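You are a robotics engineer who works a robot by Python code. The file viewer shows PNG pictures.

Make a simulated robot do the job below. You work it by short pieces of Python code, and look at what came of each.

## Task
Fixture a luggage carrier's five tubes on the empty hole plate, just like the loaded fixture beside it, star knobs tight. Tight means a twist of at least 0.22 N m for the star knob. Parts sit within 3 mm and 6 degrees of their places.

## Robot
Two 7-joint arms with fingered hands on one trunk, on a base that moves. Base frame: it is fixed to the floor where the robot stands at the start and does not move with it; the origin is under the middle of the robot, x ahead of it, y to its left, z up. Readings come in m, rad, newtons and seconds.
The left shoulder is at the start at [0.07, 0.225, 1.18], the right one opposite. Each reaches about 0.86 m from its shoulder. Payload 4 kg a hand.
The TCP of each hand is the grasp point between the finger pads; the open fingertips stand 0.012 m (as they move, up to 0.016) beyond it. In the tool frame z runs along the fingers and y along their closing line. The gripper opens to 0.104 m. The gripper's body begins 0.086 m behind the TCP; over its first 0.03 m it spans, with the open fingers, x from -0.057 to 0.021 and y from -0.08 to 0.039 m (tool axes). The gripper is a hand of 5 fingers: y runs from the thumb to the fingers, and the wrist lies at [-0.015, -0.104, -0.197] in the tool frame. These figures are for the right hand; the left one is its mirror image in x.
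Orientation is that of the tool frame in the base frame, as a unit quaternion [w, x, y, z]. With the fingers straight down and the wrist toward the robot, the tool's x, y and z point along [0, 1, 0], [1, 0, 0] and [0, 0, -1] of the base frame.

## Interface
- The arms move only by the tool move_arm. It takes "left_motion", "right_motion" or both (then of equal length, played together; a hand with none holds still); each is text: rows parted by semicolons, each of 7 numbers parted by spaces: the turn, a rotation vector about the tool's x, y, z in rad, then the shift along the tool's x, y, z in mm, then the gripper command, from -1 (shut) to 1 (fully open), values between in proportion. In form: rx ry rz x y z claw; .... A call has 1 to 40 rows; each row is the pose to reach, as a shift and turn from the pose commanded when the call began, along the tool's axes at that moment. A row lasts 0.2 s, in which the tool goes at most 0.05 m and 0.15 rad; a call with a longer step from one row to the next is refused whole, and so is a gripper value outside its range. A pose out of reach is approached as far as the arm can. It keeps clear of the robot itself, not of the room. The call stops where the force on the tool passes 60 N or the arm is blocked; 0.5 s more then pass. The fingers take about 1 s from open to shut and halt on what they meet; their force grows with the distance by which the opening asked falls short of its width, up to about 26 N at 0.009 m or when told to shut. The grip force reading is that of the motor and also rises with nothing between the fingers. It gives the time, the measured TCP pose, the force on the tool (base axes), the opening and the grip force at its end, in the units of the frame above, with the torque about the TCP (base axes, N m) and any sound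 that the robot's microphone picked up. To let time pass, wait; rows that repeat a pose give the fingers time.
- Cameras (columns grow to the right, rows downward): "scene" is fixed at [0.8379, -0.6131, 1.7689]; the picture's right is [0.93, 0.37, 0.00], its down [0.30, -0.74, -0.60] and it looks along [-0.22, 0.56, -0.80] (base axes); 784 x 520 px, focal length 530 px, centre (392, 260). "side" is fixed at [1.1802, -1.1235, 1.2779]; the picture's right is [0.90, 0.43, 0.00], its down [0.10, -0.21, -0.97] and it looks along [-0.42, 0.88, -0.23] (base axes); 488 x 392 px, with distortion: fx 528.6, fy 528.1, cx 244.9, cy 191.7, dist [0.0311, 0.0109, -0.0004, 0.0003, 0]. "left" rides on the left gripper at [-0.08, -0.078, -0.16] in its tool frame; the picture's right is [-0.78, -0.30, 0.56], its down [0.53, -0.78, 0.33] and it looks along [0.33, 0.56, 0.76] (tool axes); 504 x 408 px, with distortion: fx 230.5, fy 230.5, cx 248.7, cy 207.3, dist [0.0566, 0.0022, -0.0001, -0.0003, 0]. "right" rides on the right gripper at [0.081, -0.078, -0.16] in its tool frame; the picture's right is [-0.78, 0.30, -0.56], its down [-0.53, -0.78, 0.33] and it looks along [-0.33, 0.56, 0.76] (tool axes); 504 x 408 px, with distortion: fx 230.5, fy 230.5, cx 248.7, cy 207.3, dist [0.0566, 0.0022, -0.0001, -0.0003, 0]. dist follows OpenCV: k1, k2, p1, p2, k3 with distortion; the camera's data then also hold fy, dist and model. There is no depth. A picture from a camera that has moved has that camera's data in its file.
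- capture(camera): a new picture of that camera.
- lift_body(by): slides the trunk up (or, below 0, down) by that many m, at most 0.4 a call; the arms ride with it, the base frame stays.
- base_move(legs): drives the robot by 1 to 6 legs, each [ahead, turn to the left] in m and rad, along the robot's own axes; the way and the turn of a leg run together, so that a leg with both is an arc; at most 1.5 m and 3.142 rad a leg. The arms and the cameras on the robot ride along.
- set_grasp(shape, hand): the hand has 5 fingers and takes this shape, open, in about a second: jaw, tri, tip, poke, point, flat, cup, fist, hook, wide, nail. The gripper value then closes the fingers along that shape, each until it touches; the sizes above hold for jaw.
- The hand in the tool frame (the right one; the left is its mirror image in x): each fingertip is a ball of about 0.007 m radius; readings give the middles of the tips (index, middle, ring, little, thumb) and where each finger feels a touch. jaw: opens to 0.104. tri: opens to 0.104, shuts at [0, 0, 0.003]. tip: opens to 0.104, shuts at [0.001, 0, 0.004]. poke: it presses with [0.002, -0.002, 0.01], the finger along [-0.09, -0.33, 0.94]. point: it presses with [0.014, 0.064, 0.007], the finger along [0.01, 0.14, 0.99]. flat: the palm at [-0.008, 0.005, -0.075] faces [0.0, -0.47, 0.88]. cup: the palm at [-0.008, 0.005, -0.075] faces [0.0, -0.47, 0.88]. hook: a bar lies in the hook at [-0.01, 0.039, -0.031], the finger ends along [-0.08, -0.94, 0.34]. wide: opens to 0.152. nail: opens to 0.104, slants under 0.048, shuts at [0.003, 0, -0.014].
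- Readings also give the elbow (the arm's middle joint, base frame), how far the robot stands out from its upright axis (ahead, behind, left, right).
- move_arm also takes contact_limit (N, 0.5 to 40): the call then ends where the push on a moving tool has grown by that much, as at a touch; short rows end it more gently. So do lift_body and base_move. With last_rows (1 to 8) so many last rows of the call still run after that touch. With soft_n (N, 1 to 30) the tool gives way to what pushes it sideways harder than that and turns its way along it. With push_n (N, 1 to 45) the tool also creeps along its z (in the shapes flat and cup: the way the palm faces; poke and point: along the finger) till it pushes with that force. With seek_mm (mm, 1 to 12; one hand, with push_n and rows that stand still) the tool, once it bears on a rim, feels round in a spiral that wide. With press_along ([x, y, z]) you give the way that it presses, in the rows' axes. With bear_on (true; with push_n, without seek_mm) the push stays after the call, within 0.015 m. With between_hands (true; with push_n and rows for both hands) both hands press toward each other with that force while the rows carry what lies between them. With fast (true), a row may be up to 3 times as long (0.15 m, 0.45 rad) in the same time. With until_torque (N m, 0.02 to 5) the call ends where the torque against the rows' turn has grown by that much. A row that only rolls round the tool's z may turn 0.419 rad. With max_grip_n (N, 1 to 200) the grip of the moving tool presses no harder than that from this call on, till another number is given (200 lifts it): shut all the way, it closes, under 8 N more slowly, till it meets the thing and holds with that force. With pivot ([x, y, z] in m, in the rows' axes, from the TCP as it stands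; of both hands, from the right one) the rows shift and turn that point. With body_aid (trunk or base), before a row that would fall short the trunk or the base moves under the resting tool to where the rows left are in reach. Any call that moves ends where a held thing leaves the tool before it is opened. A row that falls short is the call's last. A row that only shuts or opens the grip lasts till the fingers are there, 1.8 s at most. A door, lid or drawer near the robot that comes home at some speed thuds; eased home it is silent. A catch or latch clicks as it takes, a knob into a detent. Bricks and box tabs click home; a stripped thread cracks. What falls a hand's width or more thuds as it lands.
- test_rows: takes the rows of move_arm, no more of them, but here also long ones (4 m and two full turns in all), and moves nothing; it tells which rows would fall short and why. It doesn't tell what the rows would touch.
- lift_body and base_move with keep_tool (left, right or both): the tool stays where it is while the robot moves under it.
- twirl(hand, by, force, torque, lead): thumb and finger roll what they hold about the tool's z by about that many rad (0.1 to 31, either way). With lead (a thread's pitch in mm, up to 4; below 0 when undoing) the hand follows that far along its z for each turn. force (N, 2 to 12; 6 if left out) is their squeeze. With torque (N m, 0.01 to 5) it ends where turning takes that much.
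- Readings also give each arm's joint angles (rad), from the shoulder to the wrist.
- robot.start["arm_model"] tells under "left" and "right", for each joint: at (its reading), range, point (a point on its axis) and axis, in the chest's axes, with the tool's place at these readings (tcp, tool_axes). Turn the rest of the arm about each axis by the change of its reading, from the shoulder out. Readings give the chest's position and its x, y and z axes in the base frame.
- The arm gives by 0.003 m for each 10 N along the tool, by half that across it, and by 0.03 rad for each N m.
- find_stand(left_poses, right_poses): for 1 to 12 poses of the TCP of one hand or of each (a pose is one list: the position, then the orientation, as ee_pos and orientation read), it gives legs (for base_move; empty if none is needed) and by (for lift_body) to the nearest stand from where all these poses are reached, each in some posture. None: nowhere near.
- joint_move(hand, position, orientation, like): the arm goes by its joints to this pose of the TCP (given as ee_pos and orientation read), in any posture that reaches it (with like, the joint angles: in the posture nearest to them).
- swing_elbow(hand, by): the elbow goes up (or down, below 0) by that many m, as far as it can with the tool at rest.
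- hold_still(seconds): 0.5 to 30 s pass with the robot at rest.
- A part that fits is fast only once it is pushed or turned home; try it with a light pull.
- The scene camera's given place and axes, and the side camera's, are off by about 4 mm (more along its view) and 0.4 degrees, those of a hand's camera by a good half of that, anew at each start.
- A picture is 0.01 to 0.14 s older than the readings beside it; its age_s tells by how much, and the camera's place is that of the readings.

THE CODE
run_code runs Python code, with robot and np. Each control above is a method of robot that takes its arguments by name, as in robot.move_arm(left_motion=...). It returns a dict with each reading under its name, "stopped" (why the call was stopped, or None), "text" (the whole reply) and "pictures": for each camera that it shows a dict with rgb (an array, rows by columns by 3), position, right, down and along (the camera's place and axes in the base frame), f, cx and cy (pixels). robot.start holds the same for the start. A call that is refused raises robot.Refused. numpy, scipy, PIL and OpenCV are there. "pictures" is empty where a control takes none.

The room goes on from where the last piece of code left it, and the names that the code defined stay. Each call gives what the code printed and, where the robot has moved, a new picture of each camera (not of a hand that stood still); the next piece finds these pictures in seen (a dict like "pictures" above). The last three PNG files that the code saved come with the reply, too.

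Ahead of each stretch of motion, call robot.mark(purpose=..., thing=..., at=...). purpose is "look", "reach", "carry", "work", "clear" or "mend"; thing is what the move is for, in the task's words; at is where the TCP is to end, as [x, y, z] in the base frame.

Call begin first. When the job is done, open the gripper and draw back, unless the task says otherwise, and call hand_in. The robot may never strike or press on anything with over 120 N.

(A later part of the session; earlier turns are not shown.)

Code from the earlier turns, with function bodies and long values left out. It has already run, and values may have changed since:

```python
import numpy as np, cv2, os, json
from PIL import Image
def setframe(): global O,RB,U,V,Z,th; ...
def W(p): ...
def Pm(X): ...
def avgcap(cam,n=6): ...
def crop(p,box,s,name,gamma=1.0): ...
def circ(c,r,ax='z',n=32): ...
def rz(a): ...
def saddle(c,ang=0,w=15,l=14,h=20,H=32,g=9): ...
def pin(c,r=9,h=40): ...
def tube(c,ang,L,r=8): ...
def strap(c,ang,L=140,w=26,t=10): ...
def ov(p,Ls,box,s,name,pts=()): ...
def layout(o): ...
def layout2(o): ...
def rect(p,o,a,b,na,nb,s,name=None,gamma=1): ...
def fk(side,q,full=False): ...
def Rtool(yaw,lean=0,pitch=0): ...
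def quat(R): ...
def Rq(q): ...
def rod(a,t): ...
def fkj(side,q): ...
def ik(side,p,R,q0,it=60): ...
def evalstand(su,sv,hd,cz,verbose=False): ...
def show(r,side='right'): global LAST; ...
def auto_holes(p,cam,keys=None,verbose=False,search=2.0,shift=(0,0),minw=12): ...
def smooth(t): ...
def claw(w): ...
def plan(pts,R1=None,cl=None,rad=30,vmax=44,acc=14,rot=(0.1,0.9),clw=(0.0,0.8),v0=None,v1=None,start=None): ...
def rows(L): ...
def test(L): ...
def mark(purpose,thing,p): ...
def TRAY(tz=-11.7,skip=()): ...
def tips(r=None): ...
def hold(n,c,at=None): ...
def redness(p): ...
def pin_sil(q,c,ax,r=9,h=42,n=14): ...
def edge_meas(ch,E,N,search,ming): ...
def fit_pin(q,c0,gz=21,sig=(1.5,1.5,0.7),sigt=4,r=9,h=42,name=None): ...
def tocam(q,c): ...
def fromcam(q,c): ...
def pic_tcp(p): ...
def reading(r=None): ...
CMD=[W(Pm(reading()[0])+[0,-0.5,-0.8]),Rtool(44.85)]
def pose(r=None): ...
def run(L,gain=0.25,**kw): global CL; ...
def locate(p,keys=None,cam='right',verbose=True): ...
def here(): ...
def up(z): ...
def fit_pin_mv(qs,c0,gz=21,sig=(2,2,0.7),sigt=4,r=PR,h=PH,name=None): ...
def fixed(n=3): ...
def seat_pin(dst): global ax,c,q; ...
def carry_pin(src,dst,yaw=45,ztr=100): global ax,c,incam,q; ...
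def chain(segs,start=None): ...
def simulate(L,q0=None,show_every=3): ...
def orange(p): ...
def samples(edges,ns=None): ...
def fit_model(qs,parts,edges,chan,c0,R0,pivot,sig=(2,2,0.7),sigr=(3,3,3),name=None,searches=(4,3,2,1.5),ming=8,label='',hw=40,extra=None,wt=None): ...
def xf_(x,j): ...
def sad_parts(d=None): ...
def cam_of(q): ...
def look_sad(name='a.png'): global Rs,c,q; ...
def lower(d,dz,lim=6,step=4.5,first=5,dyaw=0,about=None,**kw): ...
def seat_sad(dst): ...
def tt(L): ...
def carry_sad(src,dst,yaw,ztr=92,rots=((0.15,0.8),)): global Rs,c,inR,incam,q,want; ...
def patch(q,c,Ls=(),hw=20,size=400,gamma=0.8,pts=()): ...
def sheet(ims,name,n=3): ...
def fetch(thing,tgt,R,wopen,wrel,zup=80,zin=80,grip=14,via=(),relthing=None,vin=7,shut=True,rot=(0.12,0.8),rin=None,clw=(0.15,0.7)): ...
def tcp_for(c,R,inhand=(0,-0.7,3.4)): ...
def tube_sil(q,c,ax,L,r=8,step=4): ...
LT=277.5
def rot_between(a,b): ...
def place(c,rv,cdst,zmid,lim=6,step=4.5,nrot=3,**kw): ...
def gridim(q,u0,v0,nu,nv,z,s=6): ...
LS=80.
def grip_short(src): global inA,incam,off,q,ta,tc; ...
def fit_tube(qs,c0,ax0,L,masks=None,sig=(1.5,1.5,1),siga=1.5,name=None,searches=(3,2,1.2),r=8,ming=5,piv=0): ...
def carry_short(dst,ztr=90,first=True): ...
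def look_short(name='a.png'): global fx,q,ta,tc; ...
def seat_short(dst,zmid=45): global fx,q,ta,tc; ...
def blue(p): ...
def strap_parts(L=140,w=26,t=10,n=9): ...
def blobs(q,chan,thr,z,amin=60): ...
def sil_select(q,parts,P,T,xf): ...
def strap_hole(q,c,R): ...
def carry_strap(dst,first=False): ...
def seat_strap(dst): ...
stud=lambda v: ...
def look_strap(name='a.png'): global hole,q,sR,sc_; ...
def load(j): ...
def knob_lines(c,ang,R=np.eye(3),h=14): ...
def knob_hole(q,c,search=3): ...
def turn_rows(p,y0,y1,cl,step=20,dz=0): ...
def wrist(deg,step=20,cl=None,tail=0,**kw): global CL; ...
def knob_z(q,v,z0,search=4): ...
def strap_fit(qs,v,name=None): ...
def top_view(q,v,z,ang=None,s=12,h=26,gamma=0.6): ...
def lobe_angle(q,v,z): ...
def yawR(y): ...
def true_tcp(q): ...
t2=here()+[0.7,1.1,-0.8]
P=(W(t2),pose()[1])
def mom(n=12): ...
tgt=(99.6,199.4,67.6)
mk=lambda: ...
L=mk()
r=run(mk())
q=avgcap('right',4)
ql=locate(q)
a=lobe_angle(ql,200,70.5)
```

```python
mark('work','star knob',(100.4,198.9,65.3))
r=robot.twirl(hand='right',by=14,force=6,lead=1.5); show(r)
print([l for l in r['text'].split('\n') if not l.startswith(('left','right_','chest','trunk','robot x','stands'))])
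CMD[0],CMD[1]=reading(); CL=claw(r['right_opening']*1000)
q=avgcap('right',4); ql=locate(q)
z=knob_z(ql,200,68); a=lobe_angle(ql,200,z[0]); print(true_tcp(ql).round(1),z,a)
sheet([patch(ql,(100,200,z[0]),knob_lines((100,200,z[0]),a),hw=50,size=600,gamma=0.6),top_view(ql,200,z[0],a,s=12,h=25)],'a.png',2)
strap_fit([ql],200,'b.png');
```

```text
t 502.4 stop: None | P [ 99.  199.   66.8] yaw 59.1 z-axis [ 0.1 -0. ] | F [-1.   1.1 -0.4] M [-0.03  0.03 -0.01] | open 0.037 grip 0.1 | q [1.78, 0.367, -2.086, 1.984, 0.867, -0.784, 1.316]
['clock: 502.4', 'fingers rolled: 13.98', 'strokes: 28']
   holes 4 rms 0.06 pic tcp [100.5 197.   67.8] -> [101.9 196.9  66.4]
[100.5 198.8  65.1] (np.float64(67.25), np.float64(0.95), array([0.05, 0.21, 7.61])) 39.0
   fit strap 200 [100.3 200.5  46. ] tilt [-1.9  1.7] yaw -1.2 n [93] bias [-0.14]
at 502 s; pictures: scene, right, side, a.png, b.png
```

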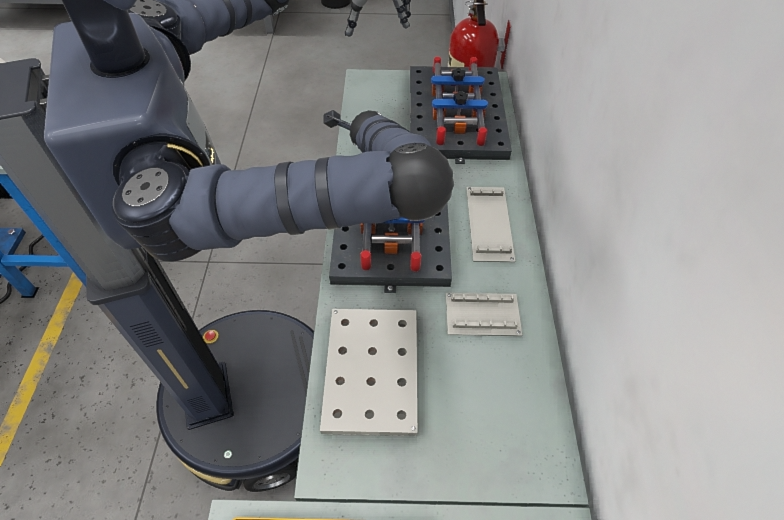

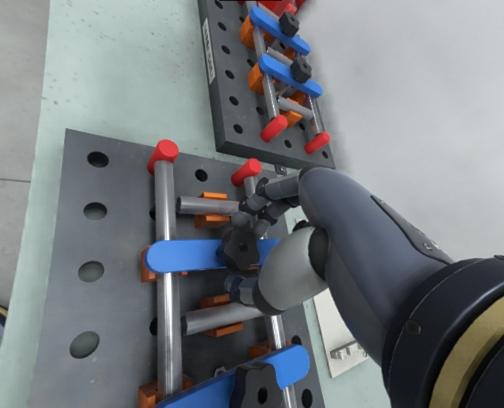

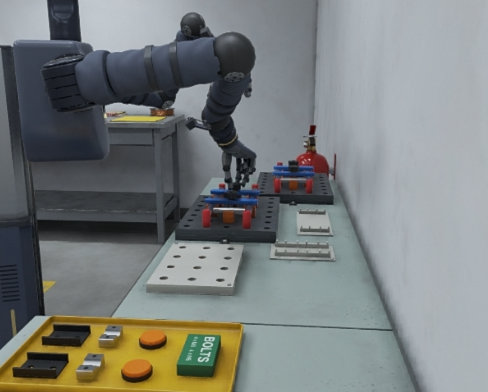

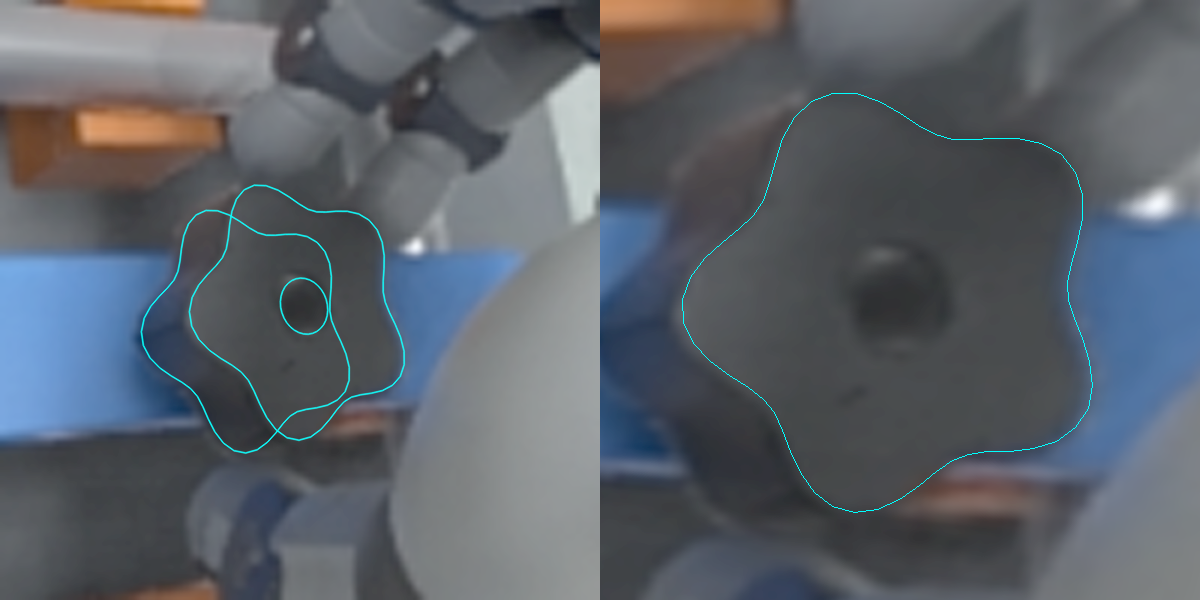

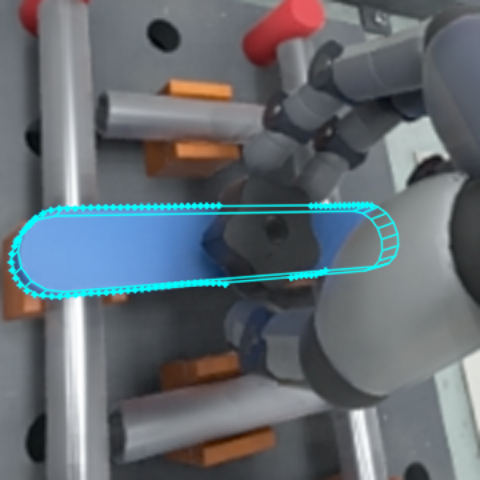

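```python
mark('work','star knob',(99,199,65))
r=robot.twirl(hand='right',by=10,force=6,torque=0.08,lead=1.5); show(r)
print([l for l in r['text'].split('\n') if not l.startswith(('left','right_','chest','trunk','robot x','stands'))])
CMD[0],CMD[1]=reading(); CL=claw(r['right_opening']*1000)
q=avgcap('right',4); ql=locate(q)
z=knob_z(ql,200,66); a=lobe_angle(ql,200,66); print(true_tcp(ql).round(1),z,a)
sheet([patch(ql,(100,200,66),knob_lines((100,200,66),a),hw=50,size=600,gamma=0.6),top_view(ql,200,66,a,s=12,h=25)],'a.png',2)
strap_fit([ql],200,'b.png');
```

```text
t 521.7 stop: the twist at the wrist rose to the torque asked for | P [100.9 200.8  65.4] yaw 59.1 z-axis [ 0.1 -0. ] | F [ 0.6  0.1 -0.5] M [-0.04  0.01  0.  ] | open 0.037 grip 0.2 | q [1.777, 0.367, -2.086, 1.984, 0.864, -0.784, 1.316]
['clock: 521.7', 'fingers rolled: 4.067', 'strokes: 8', 'stopped: the twist at the wrist rose to the torque asked for']
   holes 4 rms 0.06 pic tcp [101.5 196.   64.7] -> [101.9 197.1  65.4]
[100.5 199.   64.1] (np.float64(65.75), np.float64(1.25), array([0.  , 0.31, 6.97])) 13.0
   fit strap 200 [ 99.7 201.1  46.2] tilt [-0.5  4.5] yaw -0.7 n [78] bias [-0.48]
at 522 s; pictures: scene, side, a.png, b.png
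```

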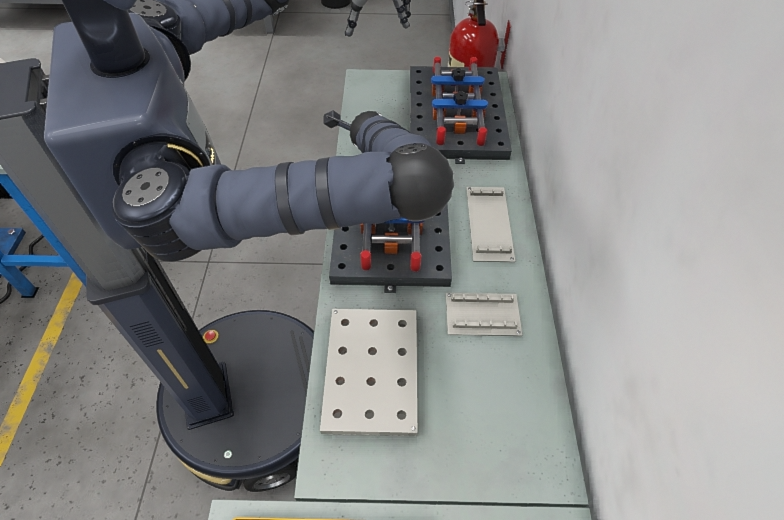

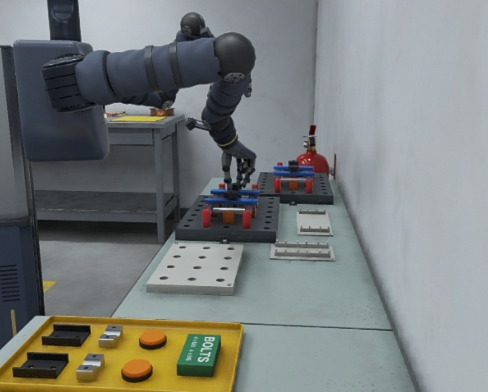

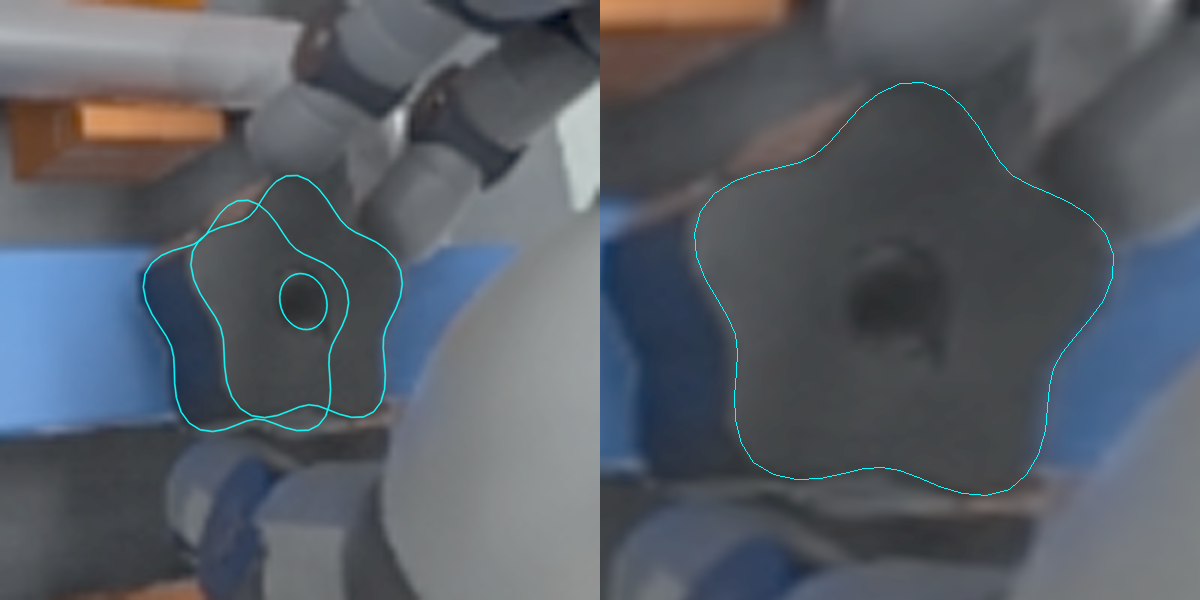

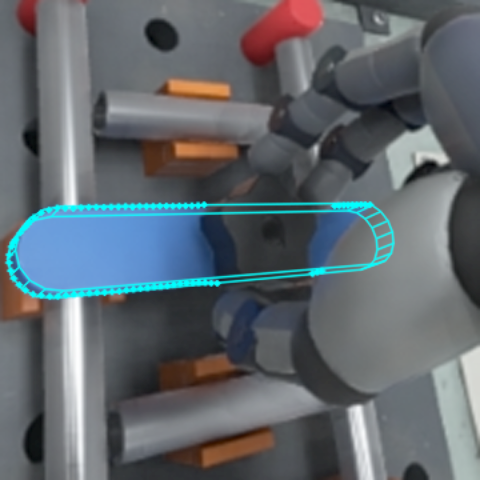

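```python
P0=here(); t2=P0+[-0.5,0.8,-1.4]
mark('work','star knob',t2)
L=[(W(P0),Rtool(60),claw(46)),(W(P0+(t2-P0)*.5),Rtool(67),claw(46)),(W(t2),Rtool(75),claw(46)),(W(t2),Rtool(85),claw(42))]
L+=hold(5,-1,L[-1])
print(tt(L+turn_rows(t2,85,-15,-1)))
r=run(L,max_grip_n=20); print(r.get('right_touch'),r['right_fingertips'],r.get('right_mean force'))
q=avgcap('right',3); ql=locate(q); a=lobe_angle(ql,200,66); print(true_tcp(ql).round(1),a)
if r['right_grasp_force']>10 and np.linalg.norm(r['right_force'])<6:
    r=wrist(96,step=4,until_torque=0.32)
    print(r.get('right_touch'),r['right_fingertips'])
q=avgcap('right',4); ql=locate(q)
a=lobe_angle(ql,200,66); print(true_tcp(ql).round(1),knob_z(ql,200,66),a)
sheet([patch(ql,(100,200,66),knob_lines((100,200,66),a),hw=50,size=600,gamma=0.6),top_view(ql,200,66,a,s=12,h=25)],'a.png',2)
strap_fit([ql],200,'b.png');
```

```text
every row is in reach
t 524.8 stop: None | P [ 99.5 200.2  62.4] yaw 85.3 z-axis [-0.2 -0.1] | F [ 0.9  0.7 -0.1] M [0.   0.01 0.04] | open 0.0271 grip 14.0 | q [1.892, 0.333, -2.258, 1.868, 1.326, -0.335, 0.572]
   read-cmd [-0.9 -1.4 -1.6] [ 0.08  0.24 -0.3 ]
[[0.0069, 0.0147, 0.0032], [-0.0072, 0.0141, 0.0035], None, None, [0.0012, -0.0179, 0.0028]] [[0.0093, 0.0182, 0.0041], [-0.0088, 0.0174, 0.0025], [-0.0248, -0.0063, -0.064], [-0.0358, -0.007, -0.0696], [-0.0008, -0.0234, 0.0032]] [0.14, 0.84, 0.11]
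   holes 7 rms 0.06 pic tcp [103.1 199.4  64.1] -> [102.4 198.6  63.5]
[100.3 199.6  62.2] 12.0
t 531.3 stop: stopped in row 19 (right hand): the torque grew by the amount asked; the commanded pose is now the measured one | P [100.6 201.2  63. ] yaw 15.9 z-axis [-0.2  0.1] | F [-0.5  2.1 -0.3] M [-0.01 -0.02  0.26] | open 0.0239 grip 19.9 | q [1.648, 0.192, -1.941, 1.937, 0.883, -1.421, 1.976]
[[0.0071, 0.0139, 0.0037], [-0.0082, 0.0137, 0.0035], None, None, [0.0009, -0.0179, 0.0032]] [[0.0086, 0.017, 0.0034], [-0.0082, 0.0188, 0.0044], [-0.0251, -0.0043, -0.066], [-0.0368, -0.0052, -0.0711], [0.0024, -0.0224, 0.0032]]
   holes 8 rms 0.05 pic tcp [ 99.7 199.7  63.3] -> [ 99.3 199.5  63.7]
[ 99.6 201.9  62.4] (np.float64(65.85), np.float64(0.57), array([ 0.07,  0.25, 10.27])) 33.0
   fit strap 200 [100.  200.1  45.9] tilt [-1.3  2.3] yaw 0.2 n [64] bias [-0.93]
at 531 s; pictures: scene, right, side, a.png, b.png
```

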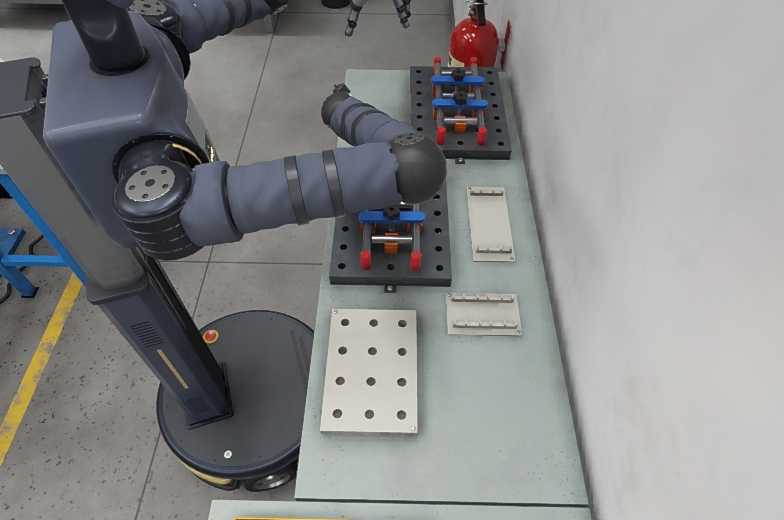

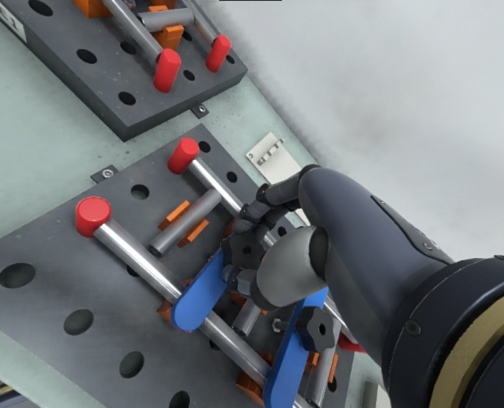

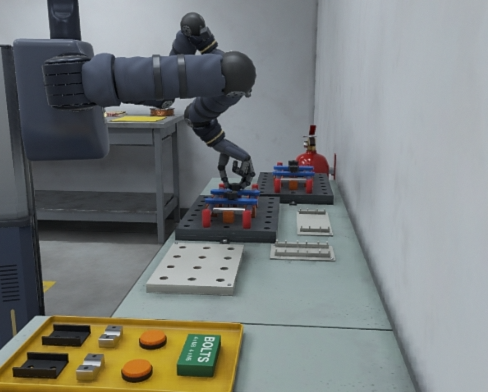

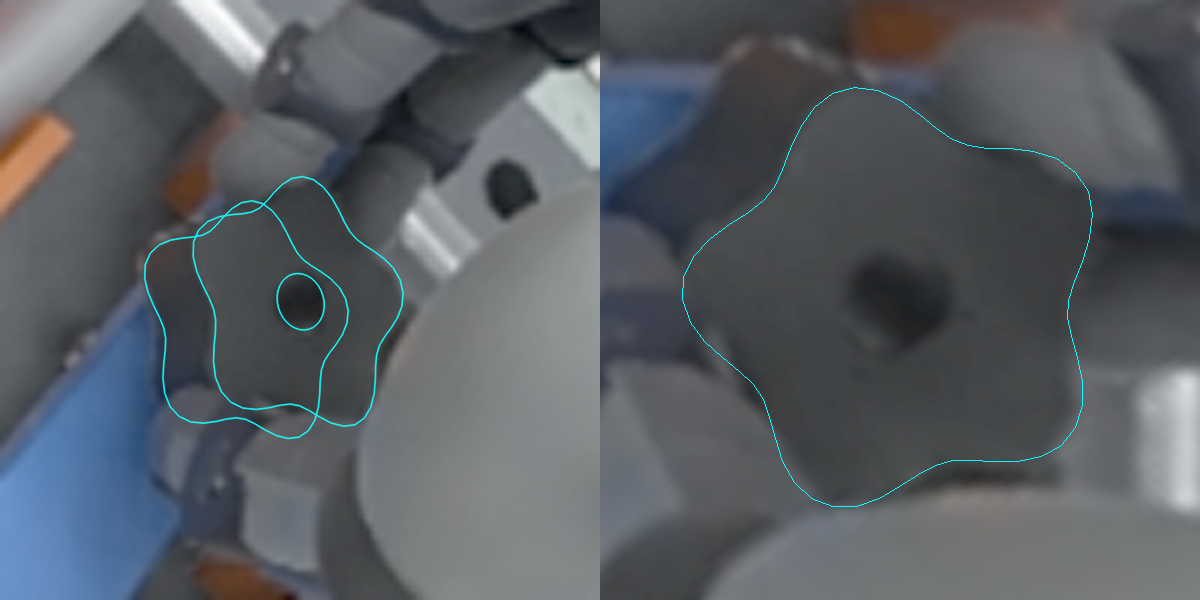

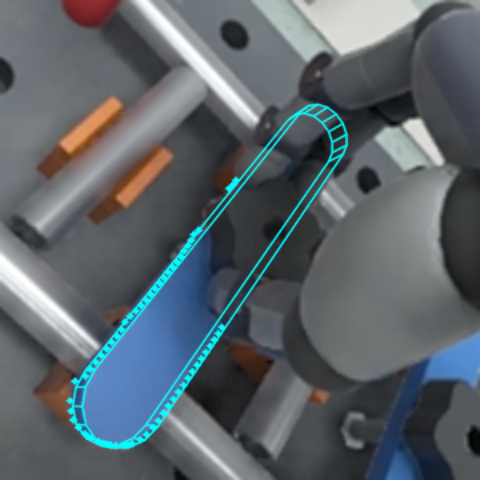

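```python
r=wrist(20,step=2.5,until_torque=0.12)
print(r.get('right_touch'),r['right_fingertips'])
q=avgcap('right',4); ql=locate(q)
a=lobe_angle(ql,200,66); print(true_tcp(ql).round(1),knob_z(ql,200,66),a,'near',lobe_angle(ql,100,66),knob_z(ql,100,66))
sheet([patch(ql,(100,200,66),knob_lines((100,200,66),a),hw=50,size=600,gamma=0.6),top_view(ql,200,66,a,s=12,h=25)],'a.png',2)
strap_fit([ql],200,'b.png');
```

```text
t 533.9 stop: stopped in row 5 (right hand): the torque grew by the amount asked; the commanded pose is now the measured one | P [ 99.1 202.7  63. ] yaw 5.4 z-axis [-0.1  0.2] | F [0.9 2.9 0.9] M [-0.01 -0.07  0.39] | open 0.0241 grip 20.3 | q [1.62, 0.141, -1.908, 1.887, 0.93, -1.545, 2.105]
[[0.0062, 0.0144, 0.0038], [-0.0086, 0.0148, 0.0044], None, None, [-0.0006, -0.0167, 0.0025]] [[0.0095, 0.0173, 0.0045], [-0.0089, 0.0191, 0.0037], [-0.0251, -0.0043, -0.066], [-0.0368, -0.0052, -0.0711], [-0.0014, -0.0223, 0.0029]]
   holes 5 rms 0.05 pic tcp [ 98.  200.5  63.1] -> [ 98.9 200.9  63.5]
[ 99.6 203.1  62.2] (np.float64(65.85), np.float64(0.07), array([ 0.17,  0.17, 10.77])) 25.0 near 48.0 (np.float64(65.5), np.float64(0.28), array([-0.09,  0.1 , 38.23]))
   fit strap 200 [ 99.8 200.4  45.7] tilt [-0.2  0.3] yaw -0.5 n [82] bias [-0.]
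at 534 s; pictures: scene, right, side, a.png, b.png
```

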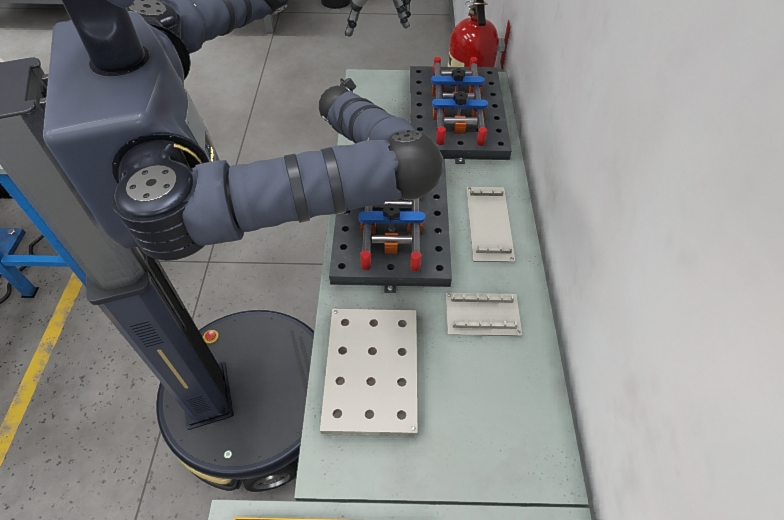

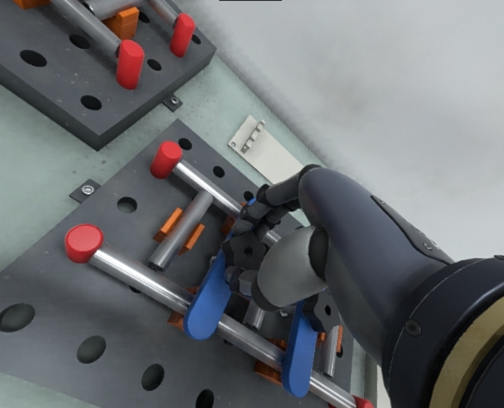

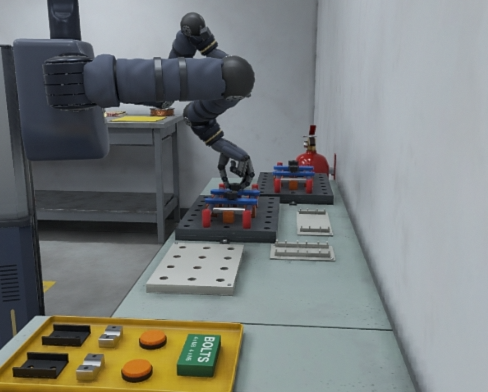

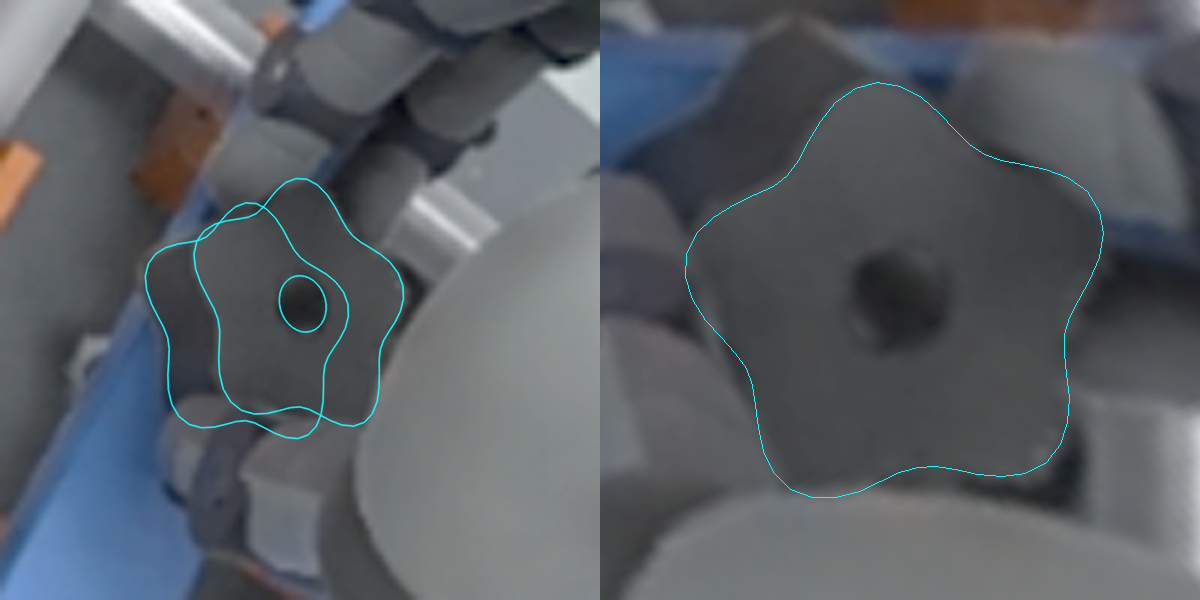

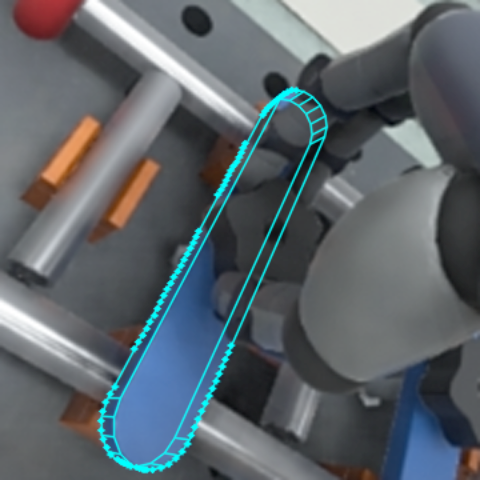

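```python
tgt=(110,-90,200)
mk=lambda:plan([up(150),tgt],Rtool(45),1.0,rad=[55],v0=10,rot=(0.2,0.9),clw=(0.12,0.6))
L=mk(); print(len(L),tt(L)); print(np.array([Pm(l[0]) for l in L]).round(0).tolist())
mark('clear','star knob',tgt)
run(hold(2,claw(48)),gain=0)
r=run(mk())
q=avgcap('right',5); ql=locate(q)
qL=locate(avgcap('left',5),cam='left')
sc,sd=fixed(5)
Image.fromarray(qL['rgb']).resize((1008,816),Image.BICUBIC).save('a.png')
Image.fromarray(sc['rgb'][50:310,310:540]).resize((230*5,260*5),Image.BICUBIC).save('b.png')
```

```text
13 every row is in reach
[[99.0, 203.0, 69.0], [99.0, 203.0, 83.0], [99.0, 202.0, 105.0], [99.0, 192.0, 134.0], [101.0, 161.0, 156.0], [102.0, 121.0, 164.0], [104.0, 83.0, 170.0], [105.0, 46.0, 177.0], [106.0, 7.0, 183.0], [108.0, -33.0, 190.0], [109.0, -64.0, 195.0], [110.0, -83.0, 199.0], [110.0, -90.0, 200.0]]
t 535.5 stop: None | P [ 99.7 200.9  62.2] yaw 4.8 z-axis [-0.2  0.3] | F [ 0.3 -0.4  0.1] M [ 0.   -0.02  0.03] | open 0.0482 grip 0.1 | q [1.618, 0.14, -1.906, 1.885, 0.935, -1.55, 2.112]
   read-cmd [ 0.6 -1.8 -0.8] [0.06 0.1  0.67]
t 538.4 stop: None | P [106.7 -91.9 200.3] yaw 44.7 z-axis [0.1 0.4] | F [ 0.3 -0.1  0.3] M [-0.01 -0.01 -0.02] | open 0.1019 grip 0.1 | q [1.948, 1.524, -1.759, 2.498, 1.377, -1.117, 0.611]
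   read-cmd [-3.3 -1.9  0.3] [-0.31  0.18  0.28]
   holes 14 rms 0.06 pic tcp [108.9 -95.  201. ] -> [108.5 -94.1 201.2]
   holes 7 rms 0.04 pic tcp [ 64.4 382.4 304.4] -> [ 64.4 381.  305.5]
at 538 s; pictures: scene, right, side, a.png, b.png
```

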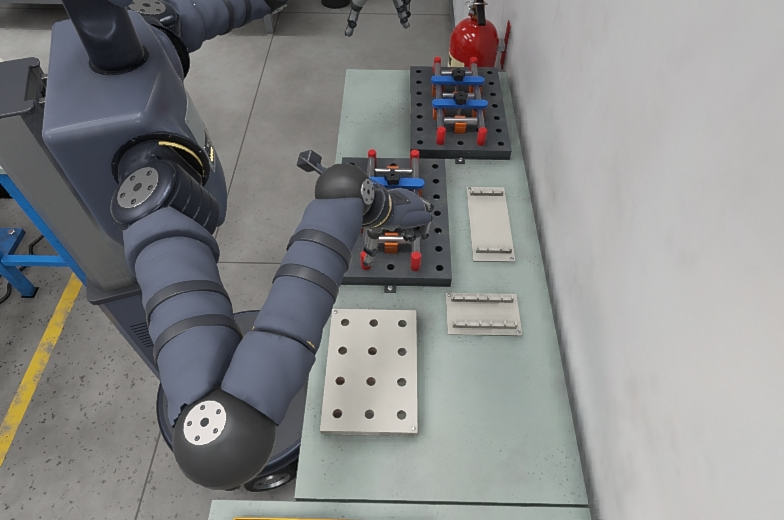

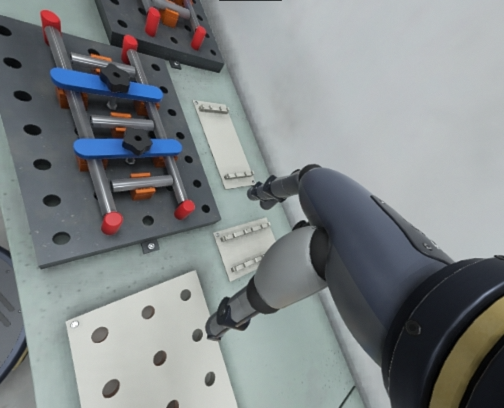

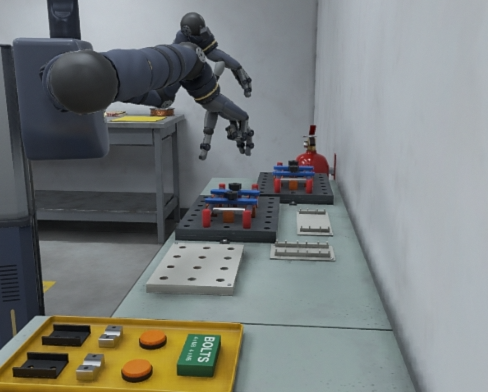

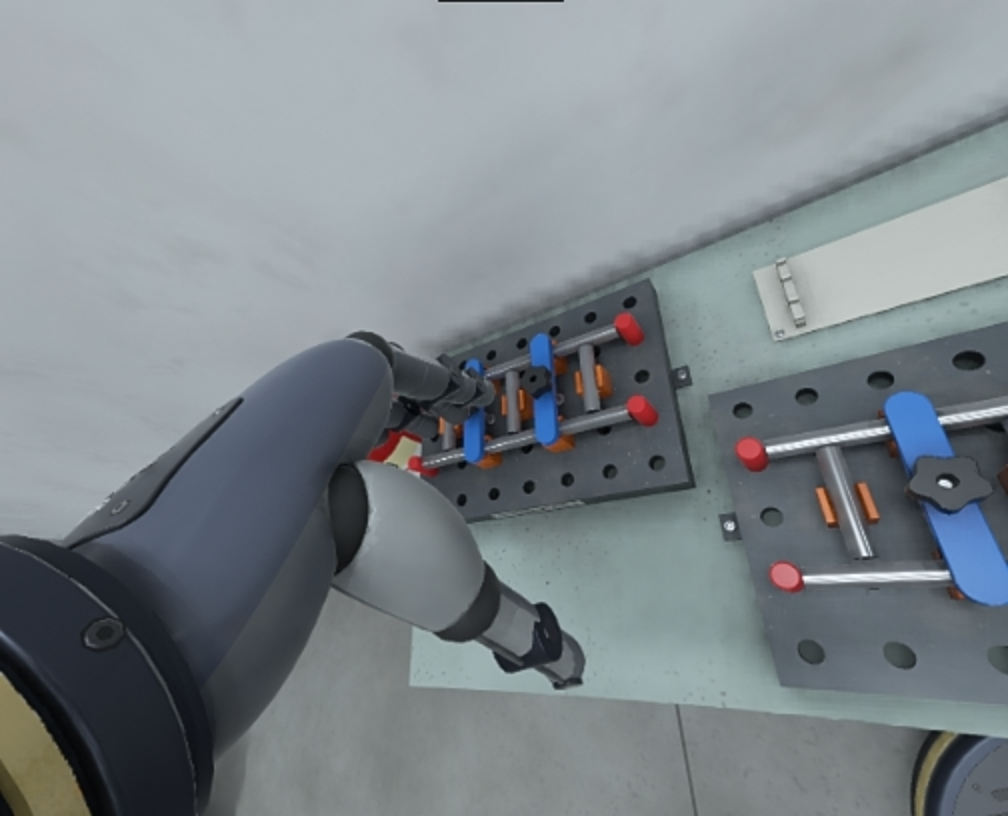

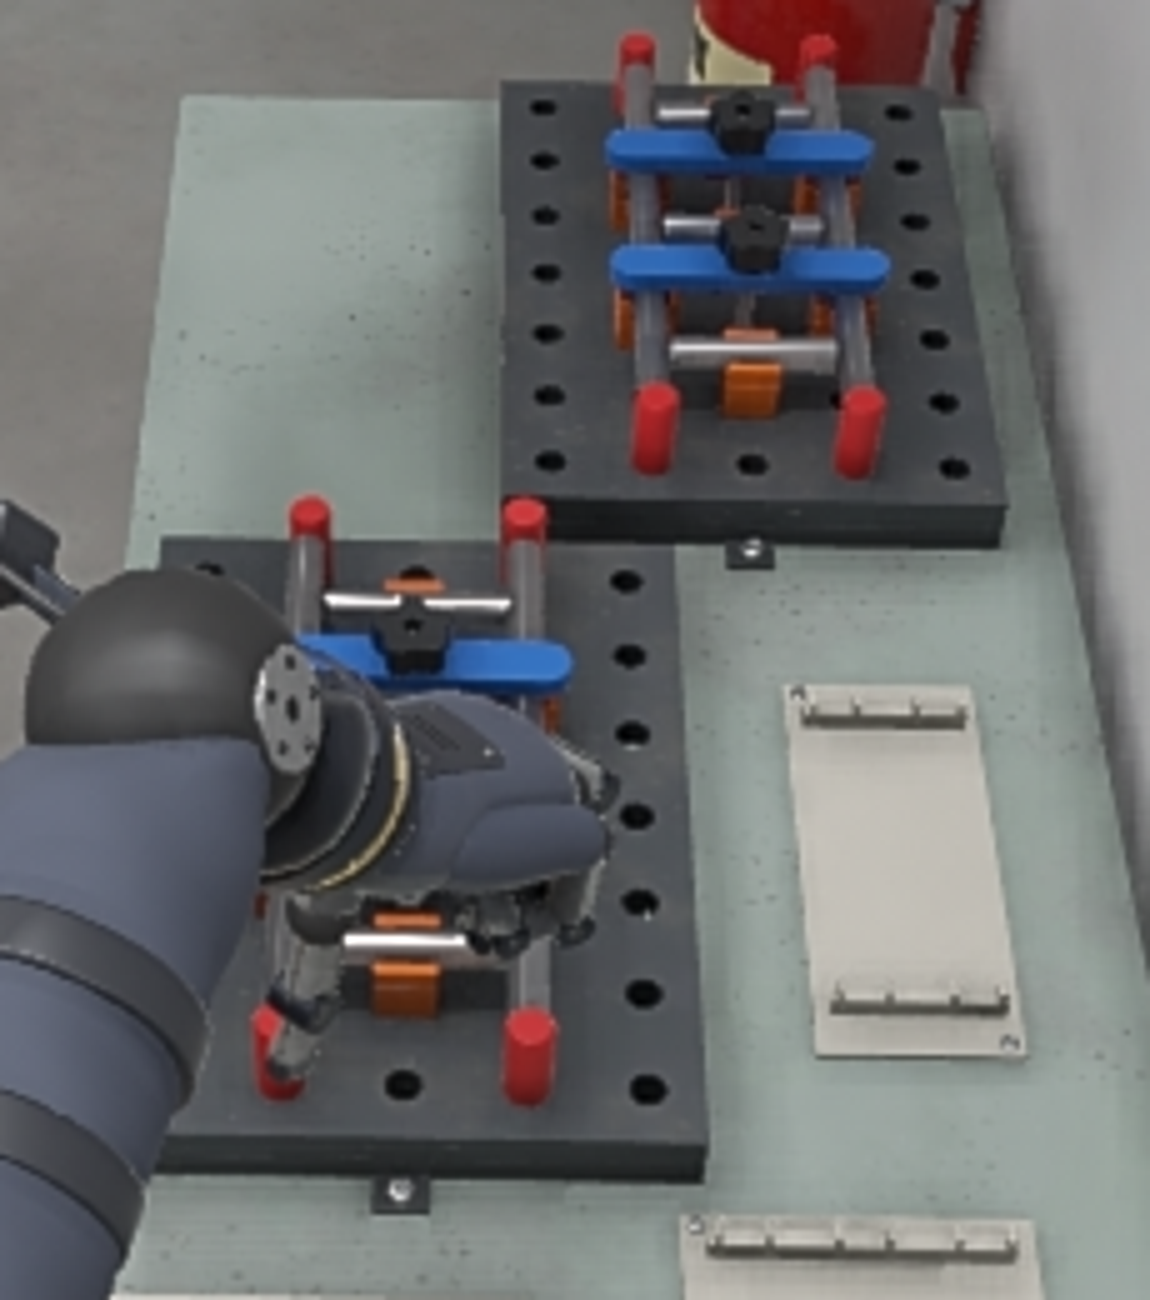

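```python
for v in (50,150,250):
    qs=[ql]+([qL] if v==250 else [])
    fit_tube(qs,(101,v,28),(1,0,0),LS,sig=(2,1,0.5))
for u in (50,150):
    fit_tube([ql,qL],(u,150,28),(0,1,0),LT,sig=(1.5,1,0.7))
for v in (100,200): strap_fit([ql]+([qL] if v==200 else []),v); print('knob',v,knob_z(ql,v,66,search=2),lobe_angle(ql,v,66))
print('far knob from left cam',lobe_angle(qL,200,66))
for c in((50,0,0),(150,0,0)): fit_pin(ql,c)
for c in((50,300,0),(150,300,0)): fit_pin(qL,c)
# rectified views at tube height: mine (right cam, left cam) and the sample (scene)
ims=[rect(ql,(10,320,28),(1,0,0),(0,-1,0),180,340,3),rect(sc,(10,320,28),(1,0,0),(0,-1,0),180,340,3),rect(sc,(10+164.8,320+385,28),(1,0,0),(0,-1,0),180,340,3)]
for im in ims:
    for v in (50,150,250):
        for u in (60,140): cv2.line(im,(int((u-10)*3),int((320-v-11)*3)),(int((u-10)*3),int((320-v+11)*3)),(0,255,255),1)
Image.fromarray(np.hstack(ims)).save('a.png')
Image.fromarray(ql['rgb'][0:260,20:230]).resize((210*5,260*5),Image.BICUBIC).save('b.png')
Image.fromarray(sd['rgb'][150:250,170:340]).resize((170*8,100*8),Image.BICUBIC).save('c.png')
```

```text
tube centre [103.2  50.1  28. ] ends [63.2 50.  28.1] [143.2  50.2  27.9] n [61] dr 0.27
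   tube centre [102.6 150.   27.7] ends [ 62.7 148.8  29.4] [142.6 151.2  26. ] n [58] dr -0.28
   tube centre [102.4 250.1  27.7] ends [ 62.4 250.5  27.4] [142.4 249.7  27.9] n [45, 46] dr 0.03
   tube centre [ 49.6 151.   28.2] ends [49.9 12.3 29.2] [ 49.3 289.7  27.3] n [155, 30] dr 0.19
   tube centre [149.8 150.3  28.7] ends [148.9  11.6  30.5] [150.6 289.   26.9] n [144, 72] dr 0.2
   fit strap 100 [100.8  99.4  45.9] tilt [ 0.8 -2.1] yaw 1.7 n [114] bias [-0.01]
knob 100 (np.float64(65.5), np.float64(0.15), array([-0.04,  0.09, 32.34])) 46.0
   fit strap 200 [ 99.9 200.5  45.9] tilt [0.4 3.6] yaw -0.7 n [128, 119] bias [ 0.12 -0.04]
knob 200 (np.float64(65.85), np.float64(0.01), array([-0.13,  0.09, 29.76])) 26.0
far knob from left cam 27.0
pin base [50.5  1.   0.1] tilt [-0.9 -1.8] peg tip [ 50.7   1.5 -15.9] n 68 bias 0.68
pin base [151.4   0.4   0.1] tilt [-2.9 -1.7] peg tip [152.2   0.9 -15.9] n 68 bias 0.44
pin base [ 51.  300.9   0. ] tilt [-1.3 -1.8] peg tip [ 51.4 301.4 -15.9] n 68 bias 0.71
pin base [150.7 300.4   0. ] tilt [-1.9  0. ] peg tip [151.2 300.4 -16. ] n 68 bias 0.38
at 538 s; pictures: a.png, b.png, c.png
```

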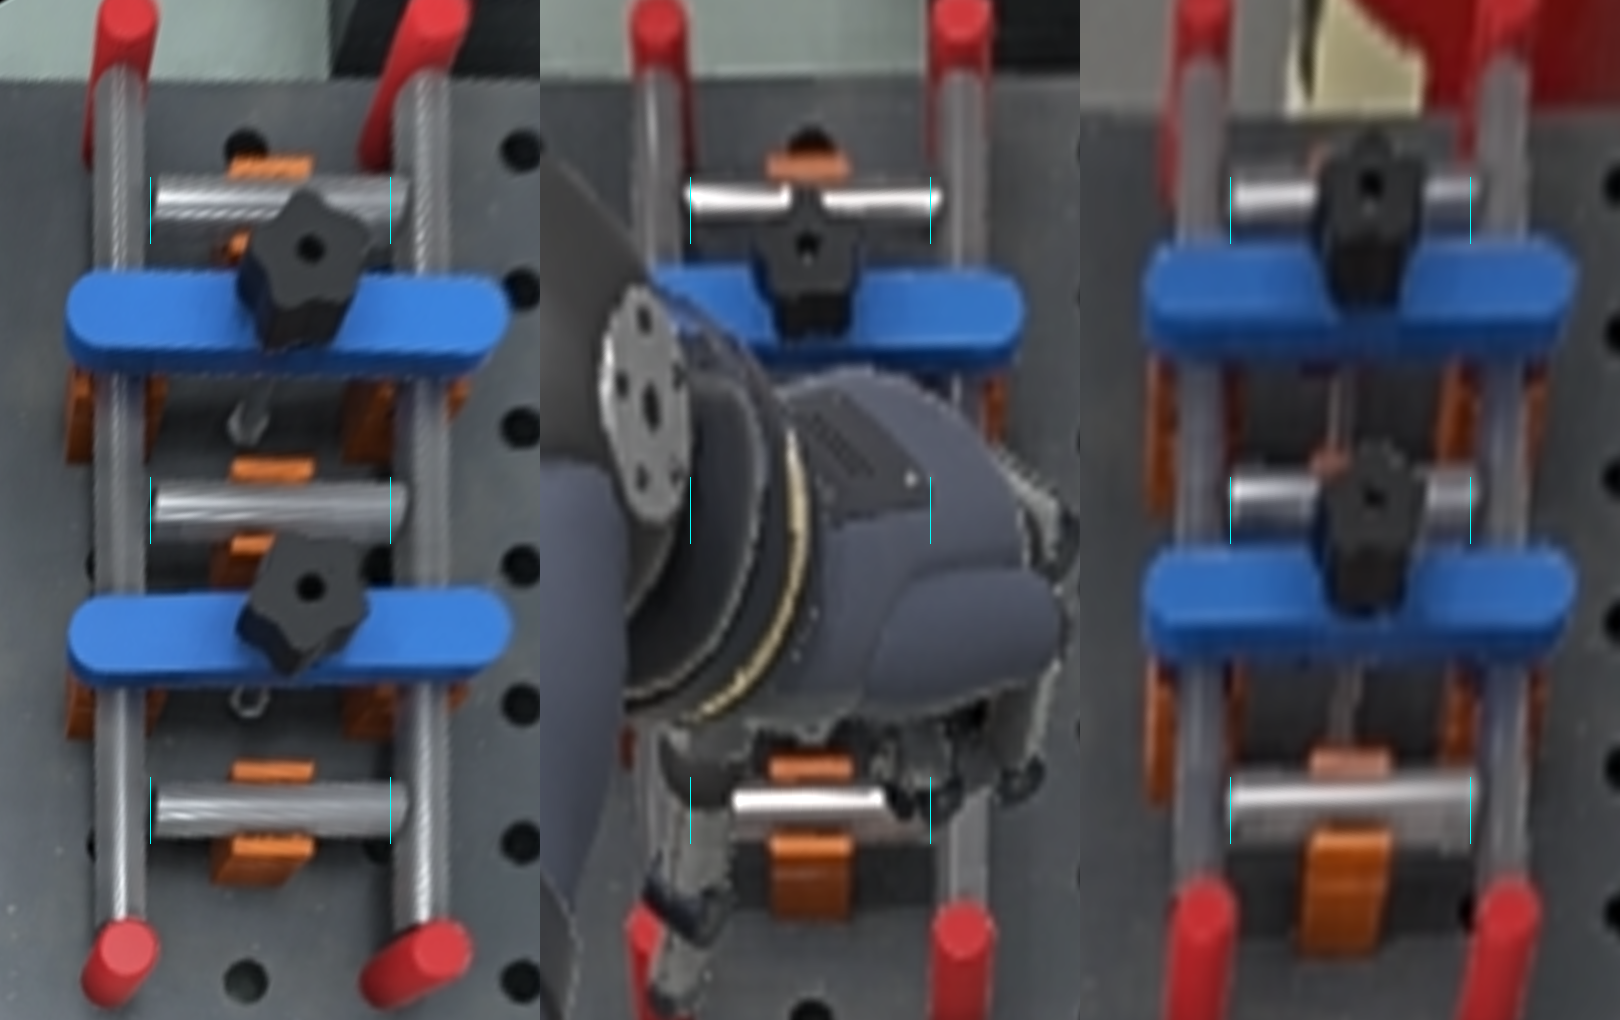

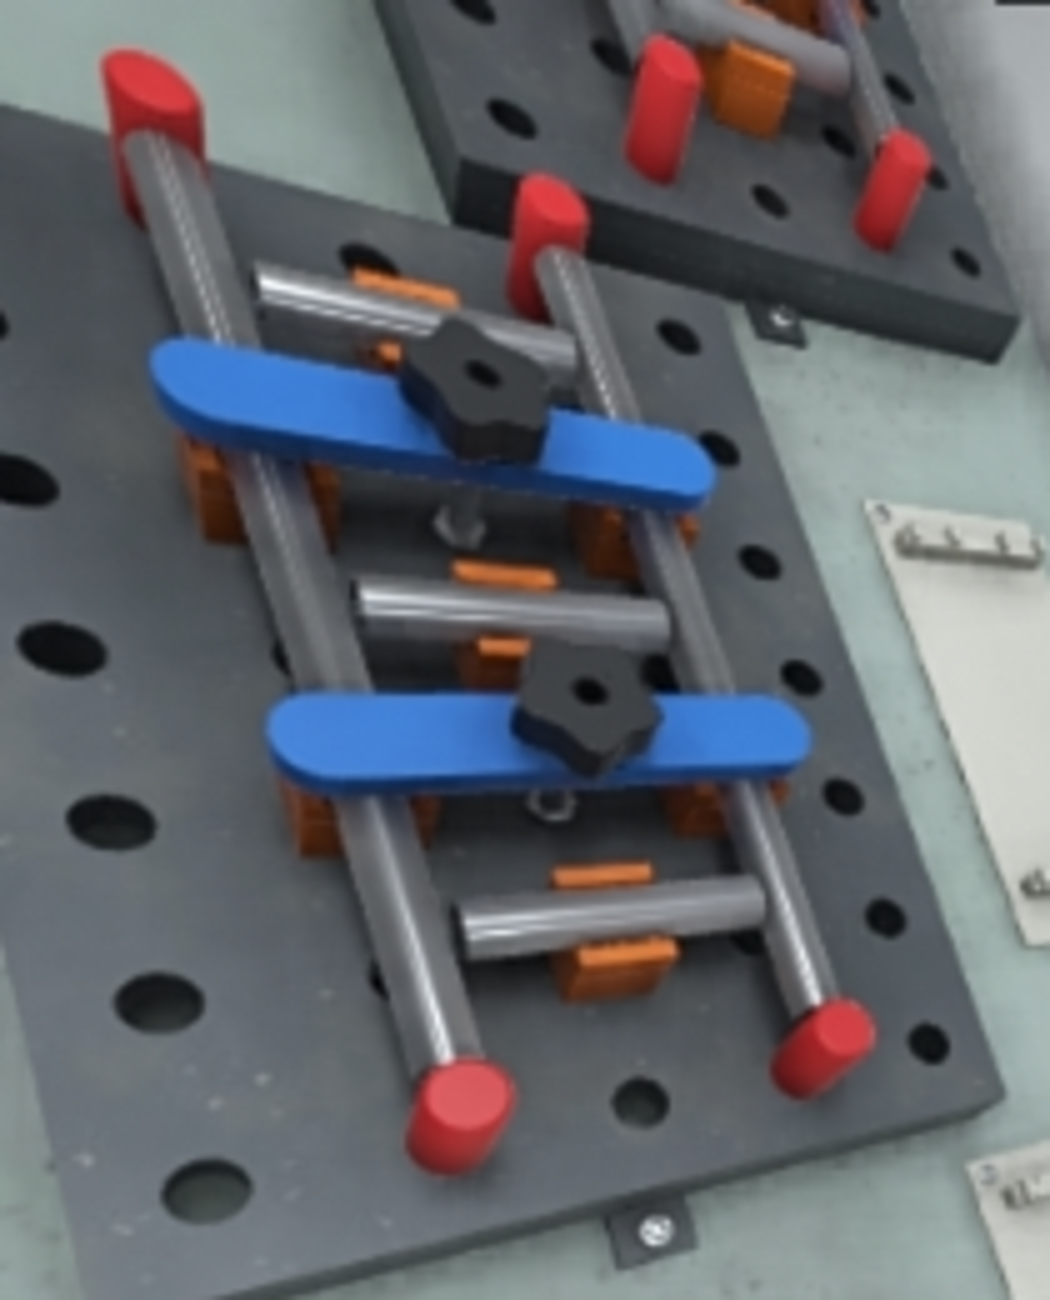

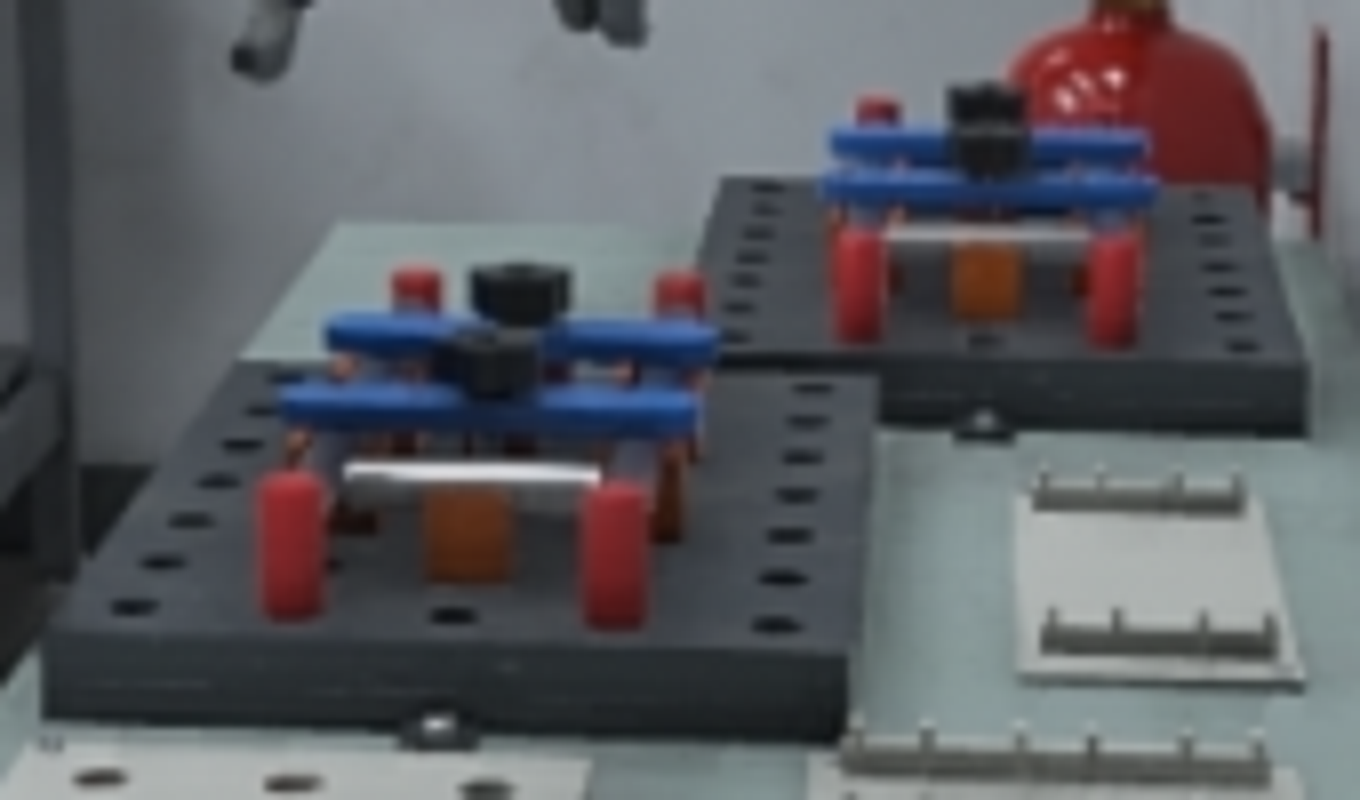

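Request:
hand_in()

```text
Handed in.
```

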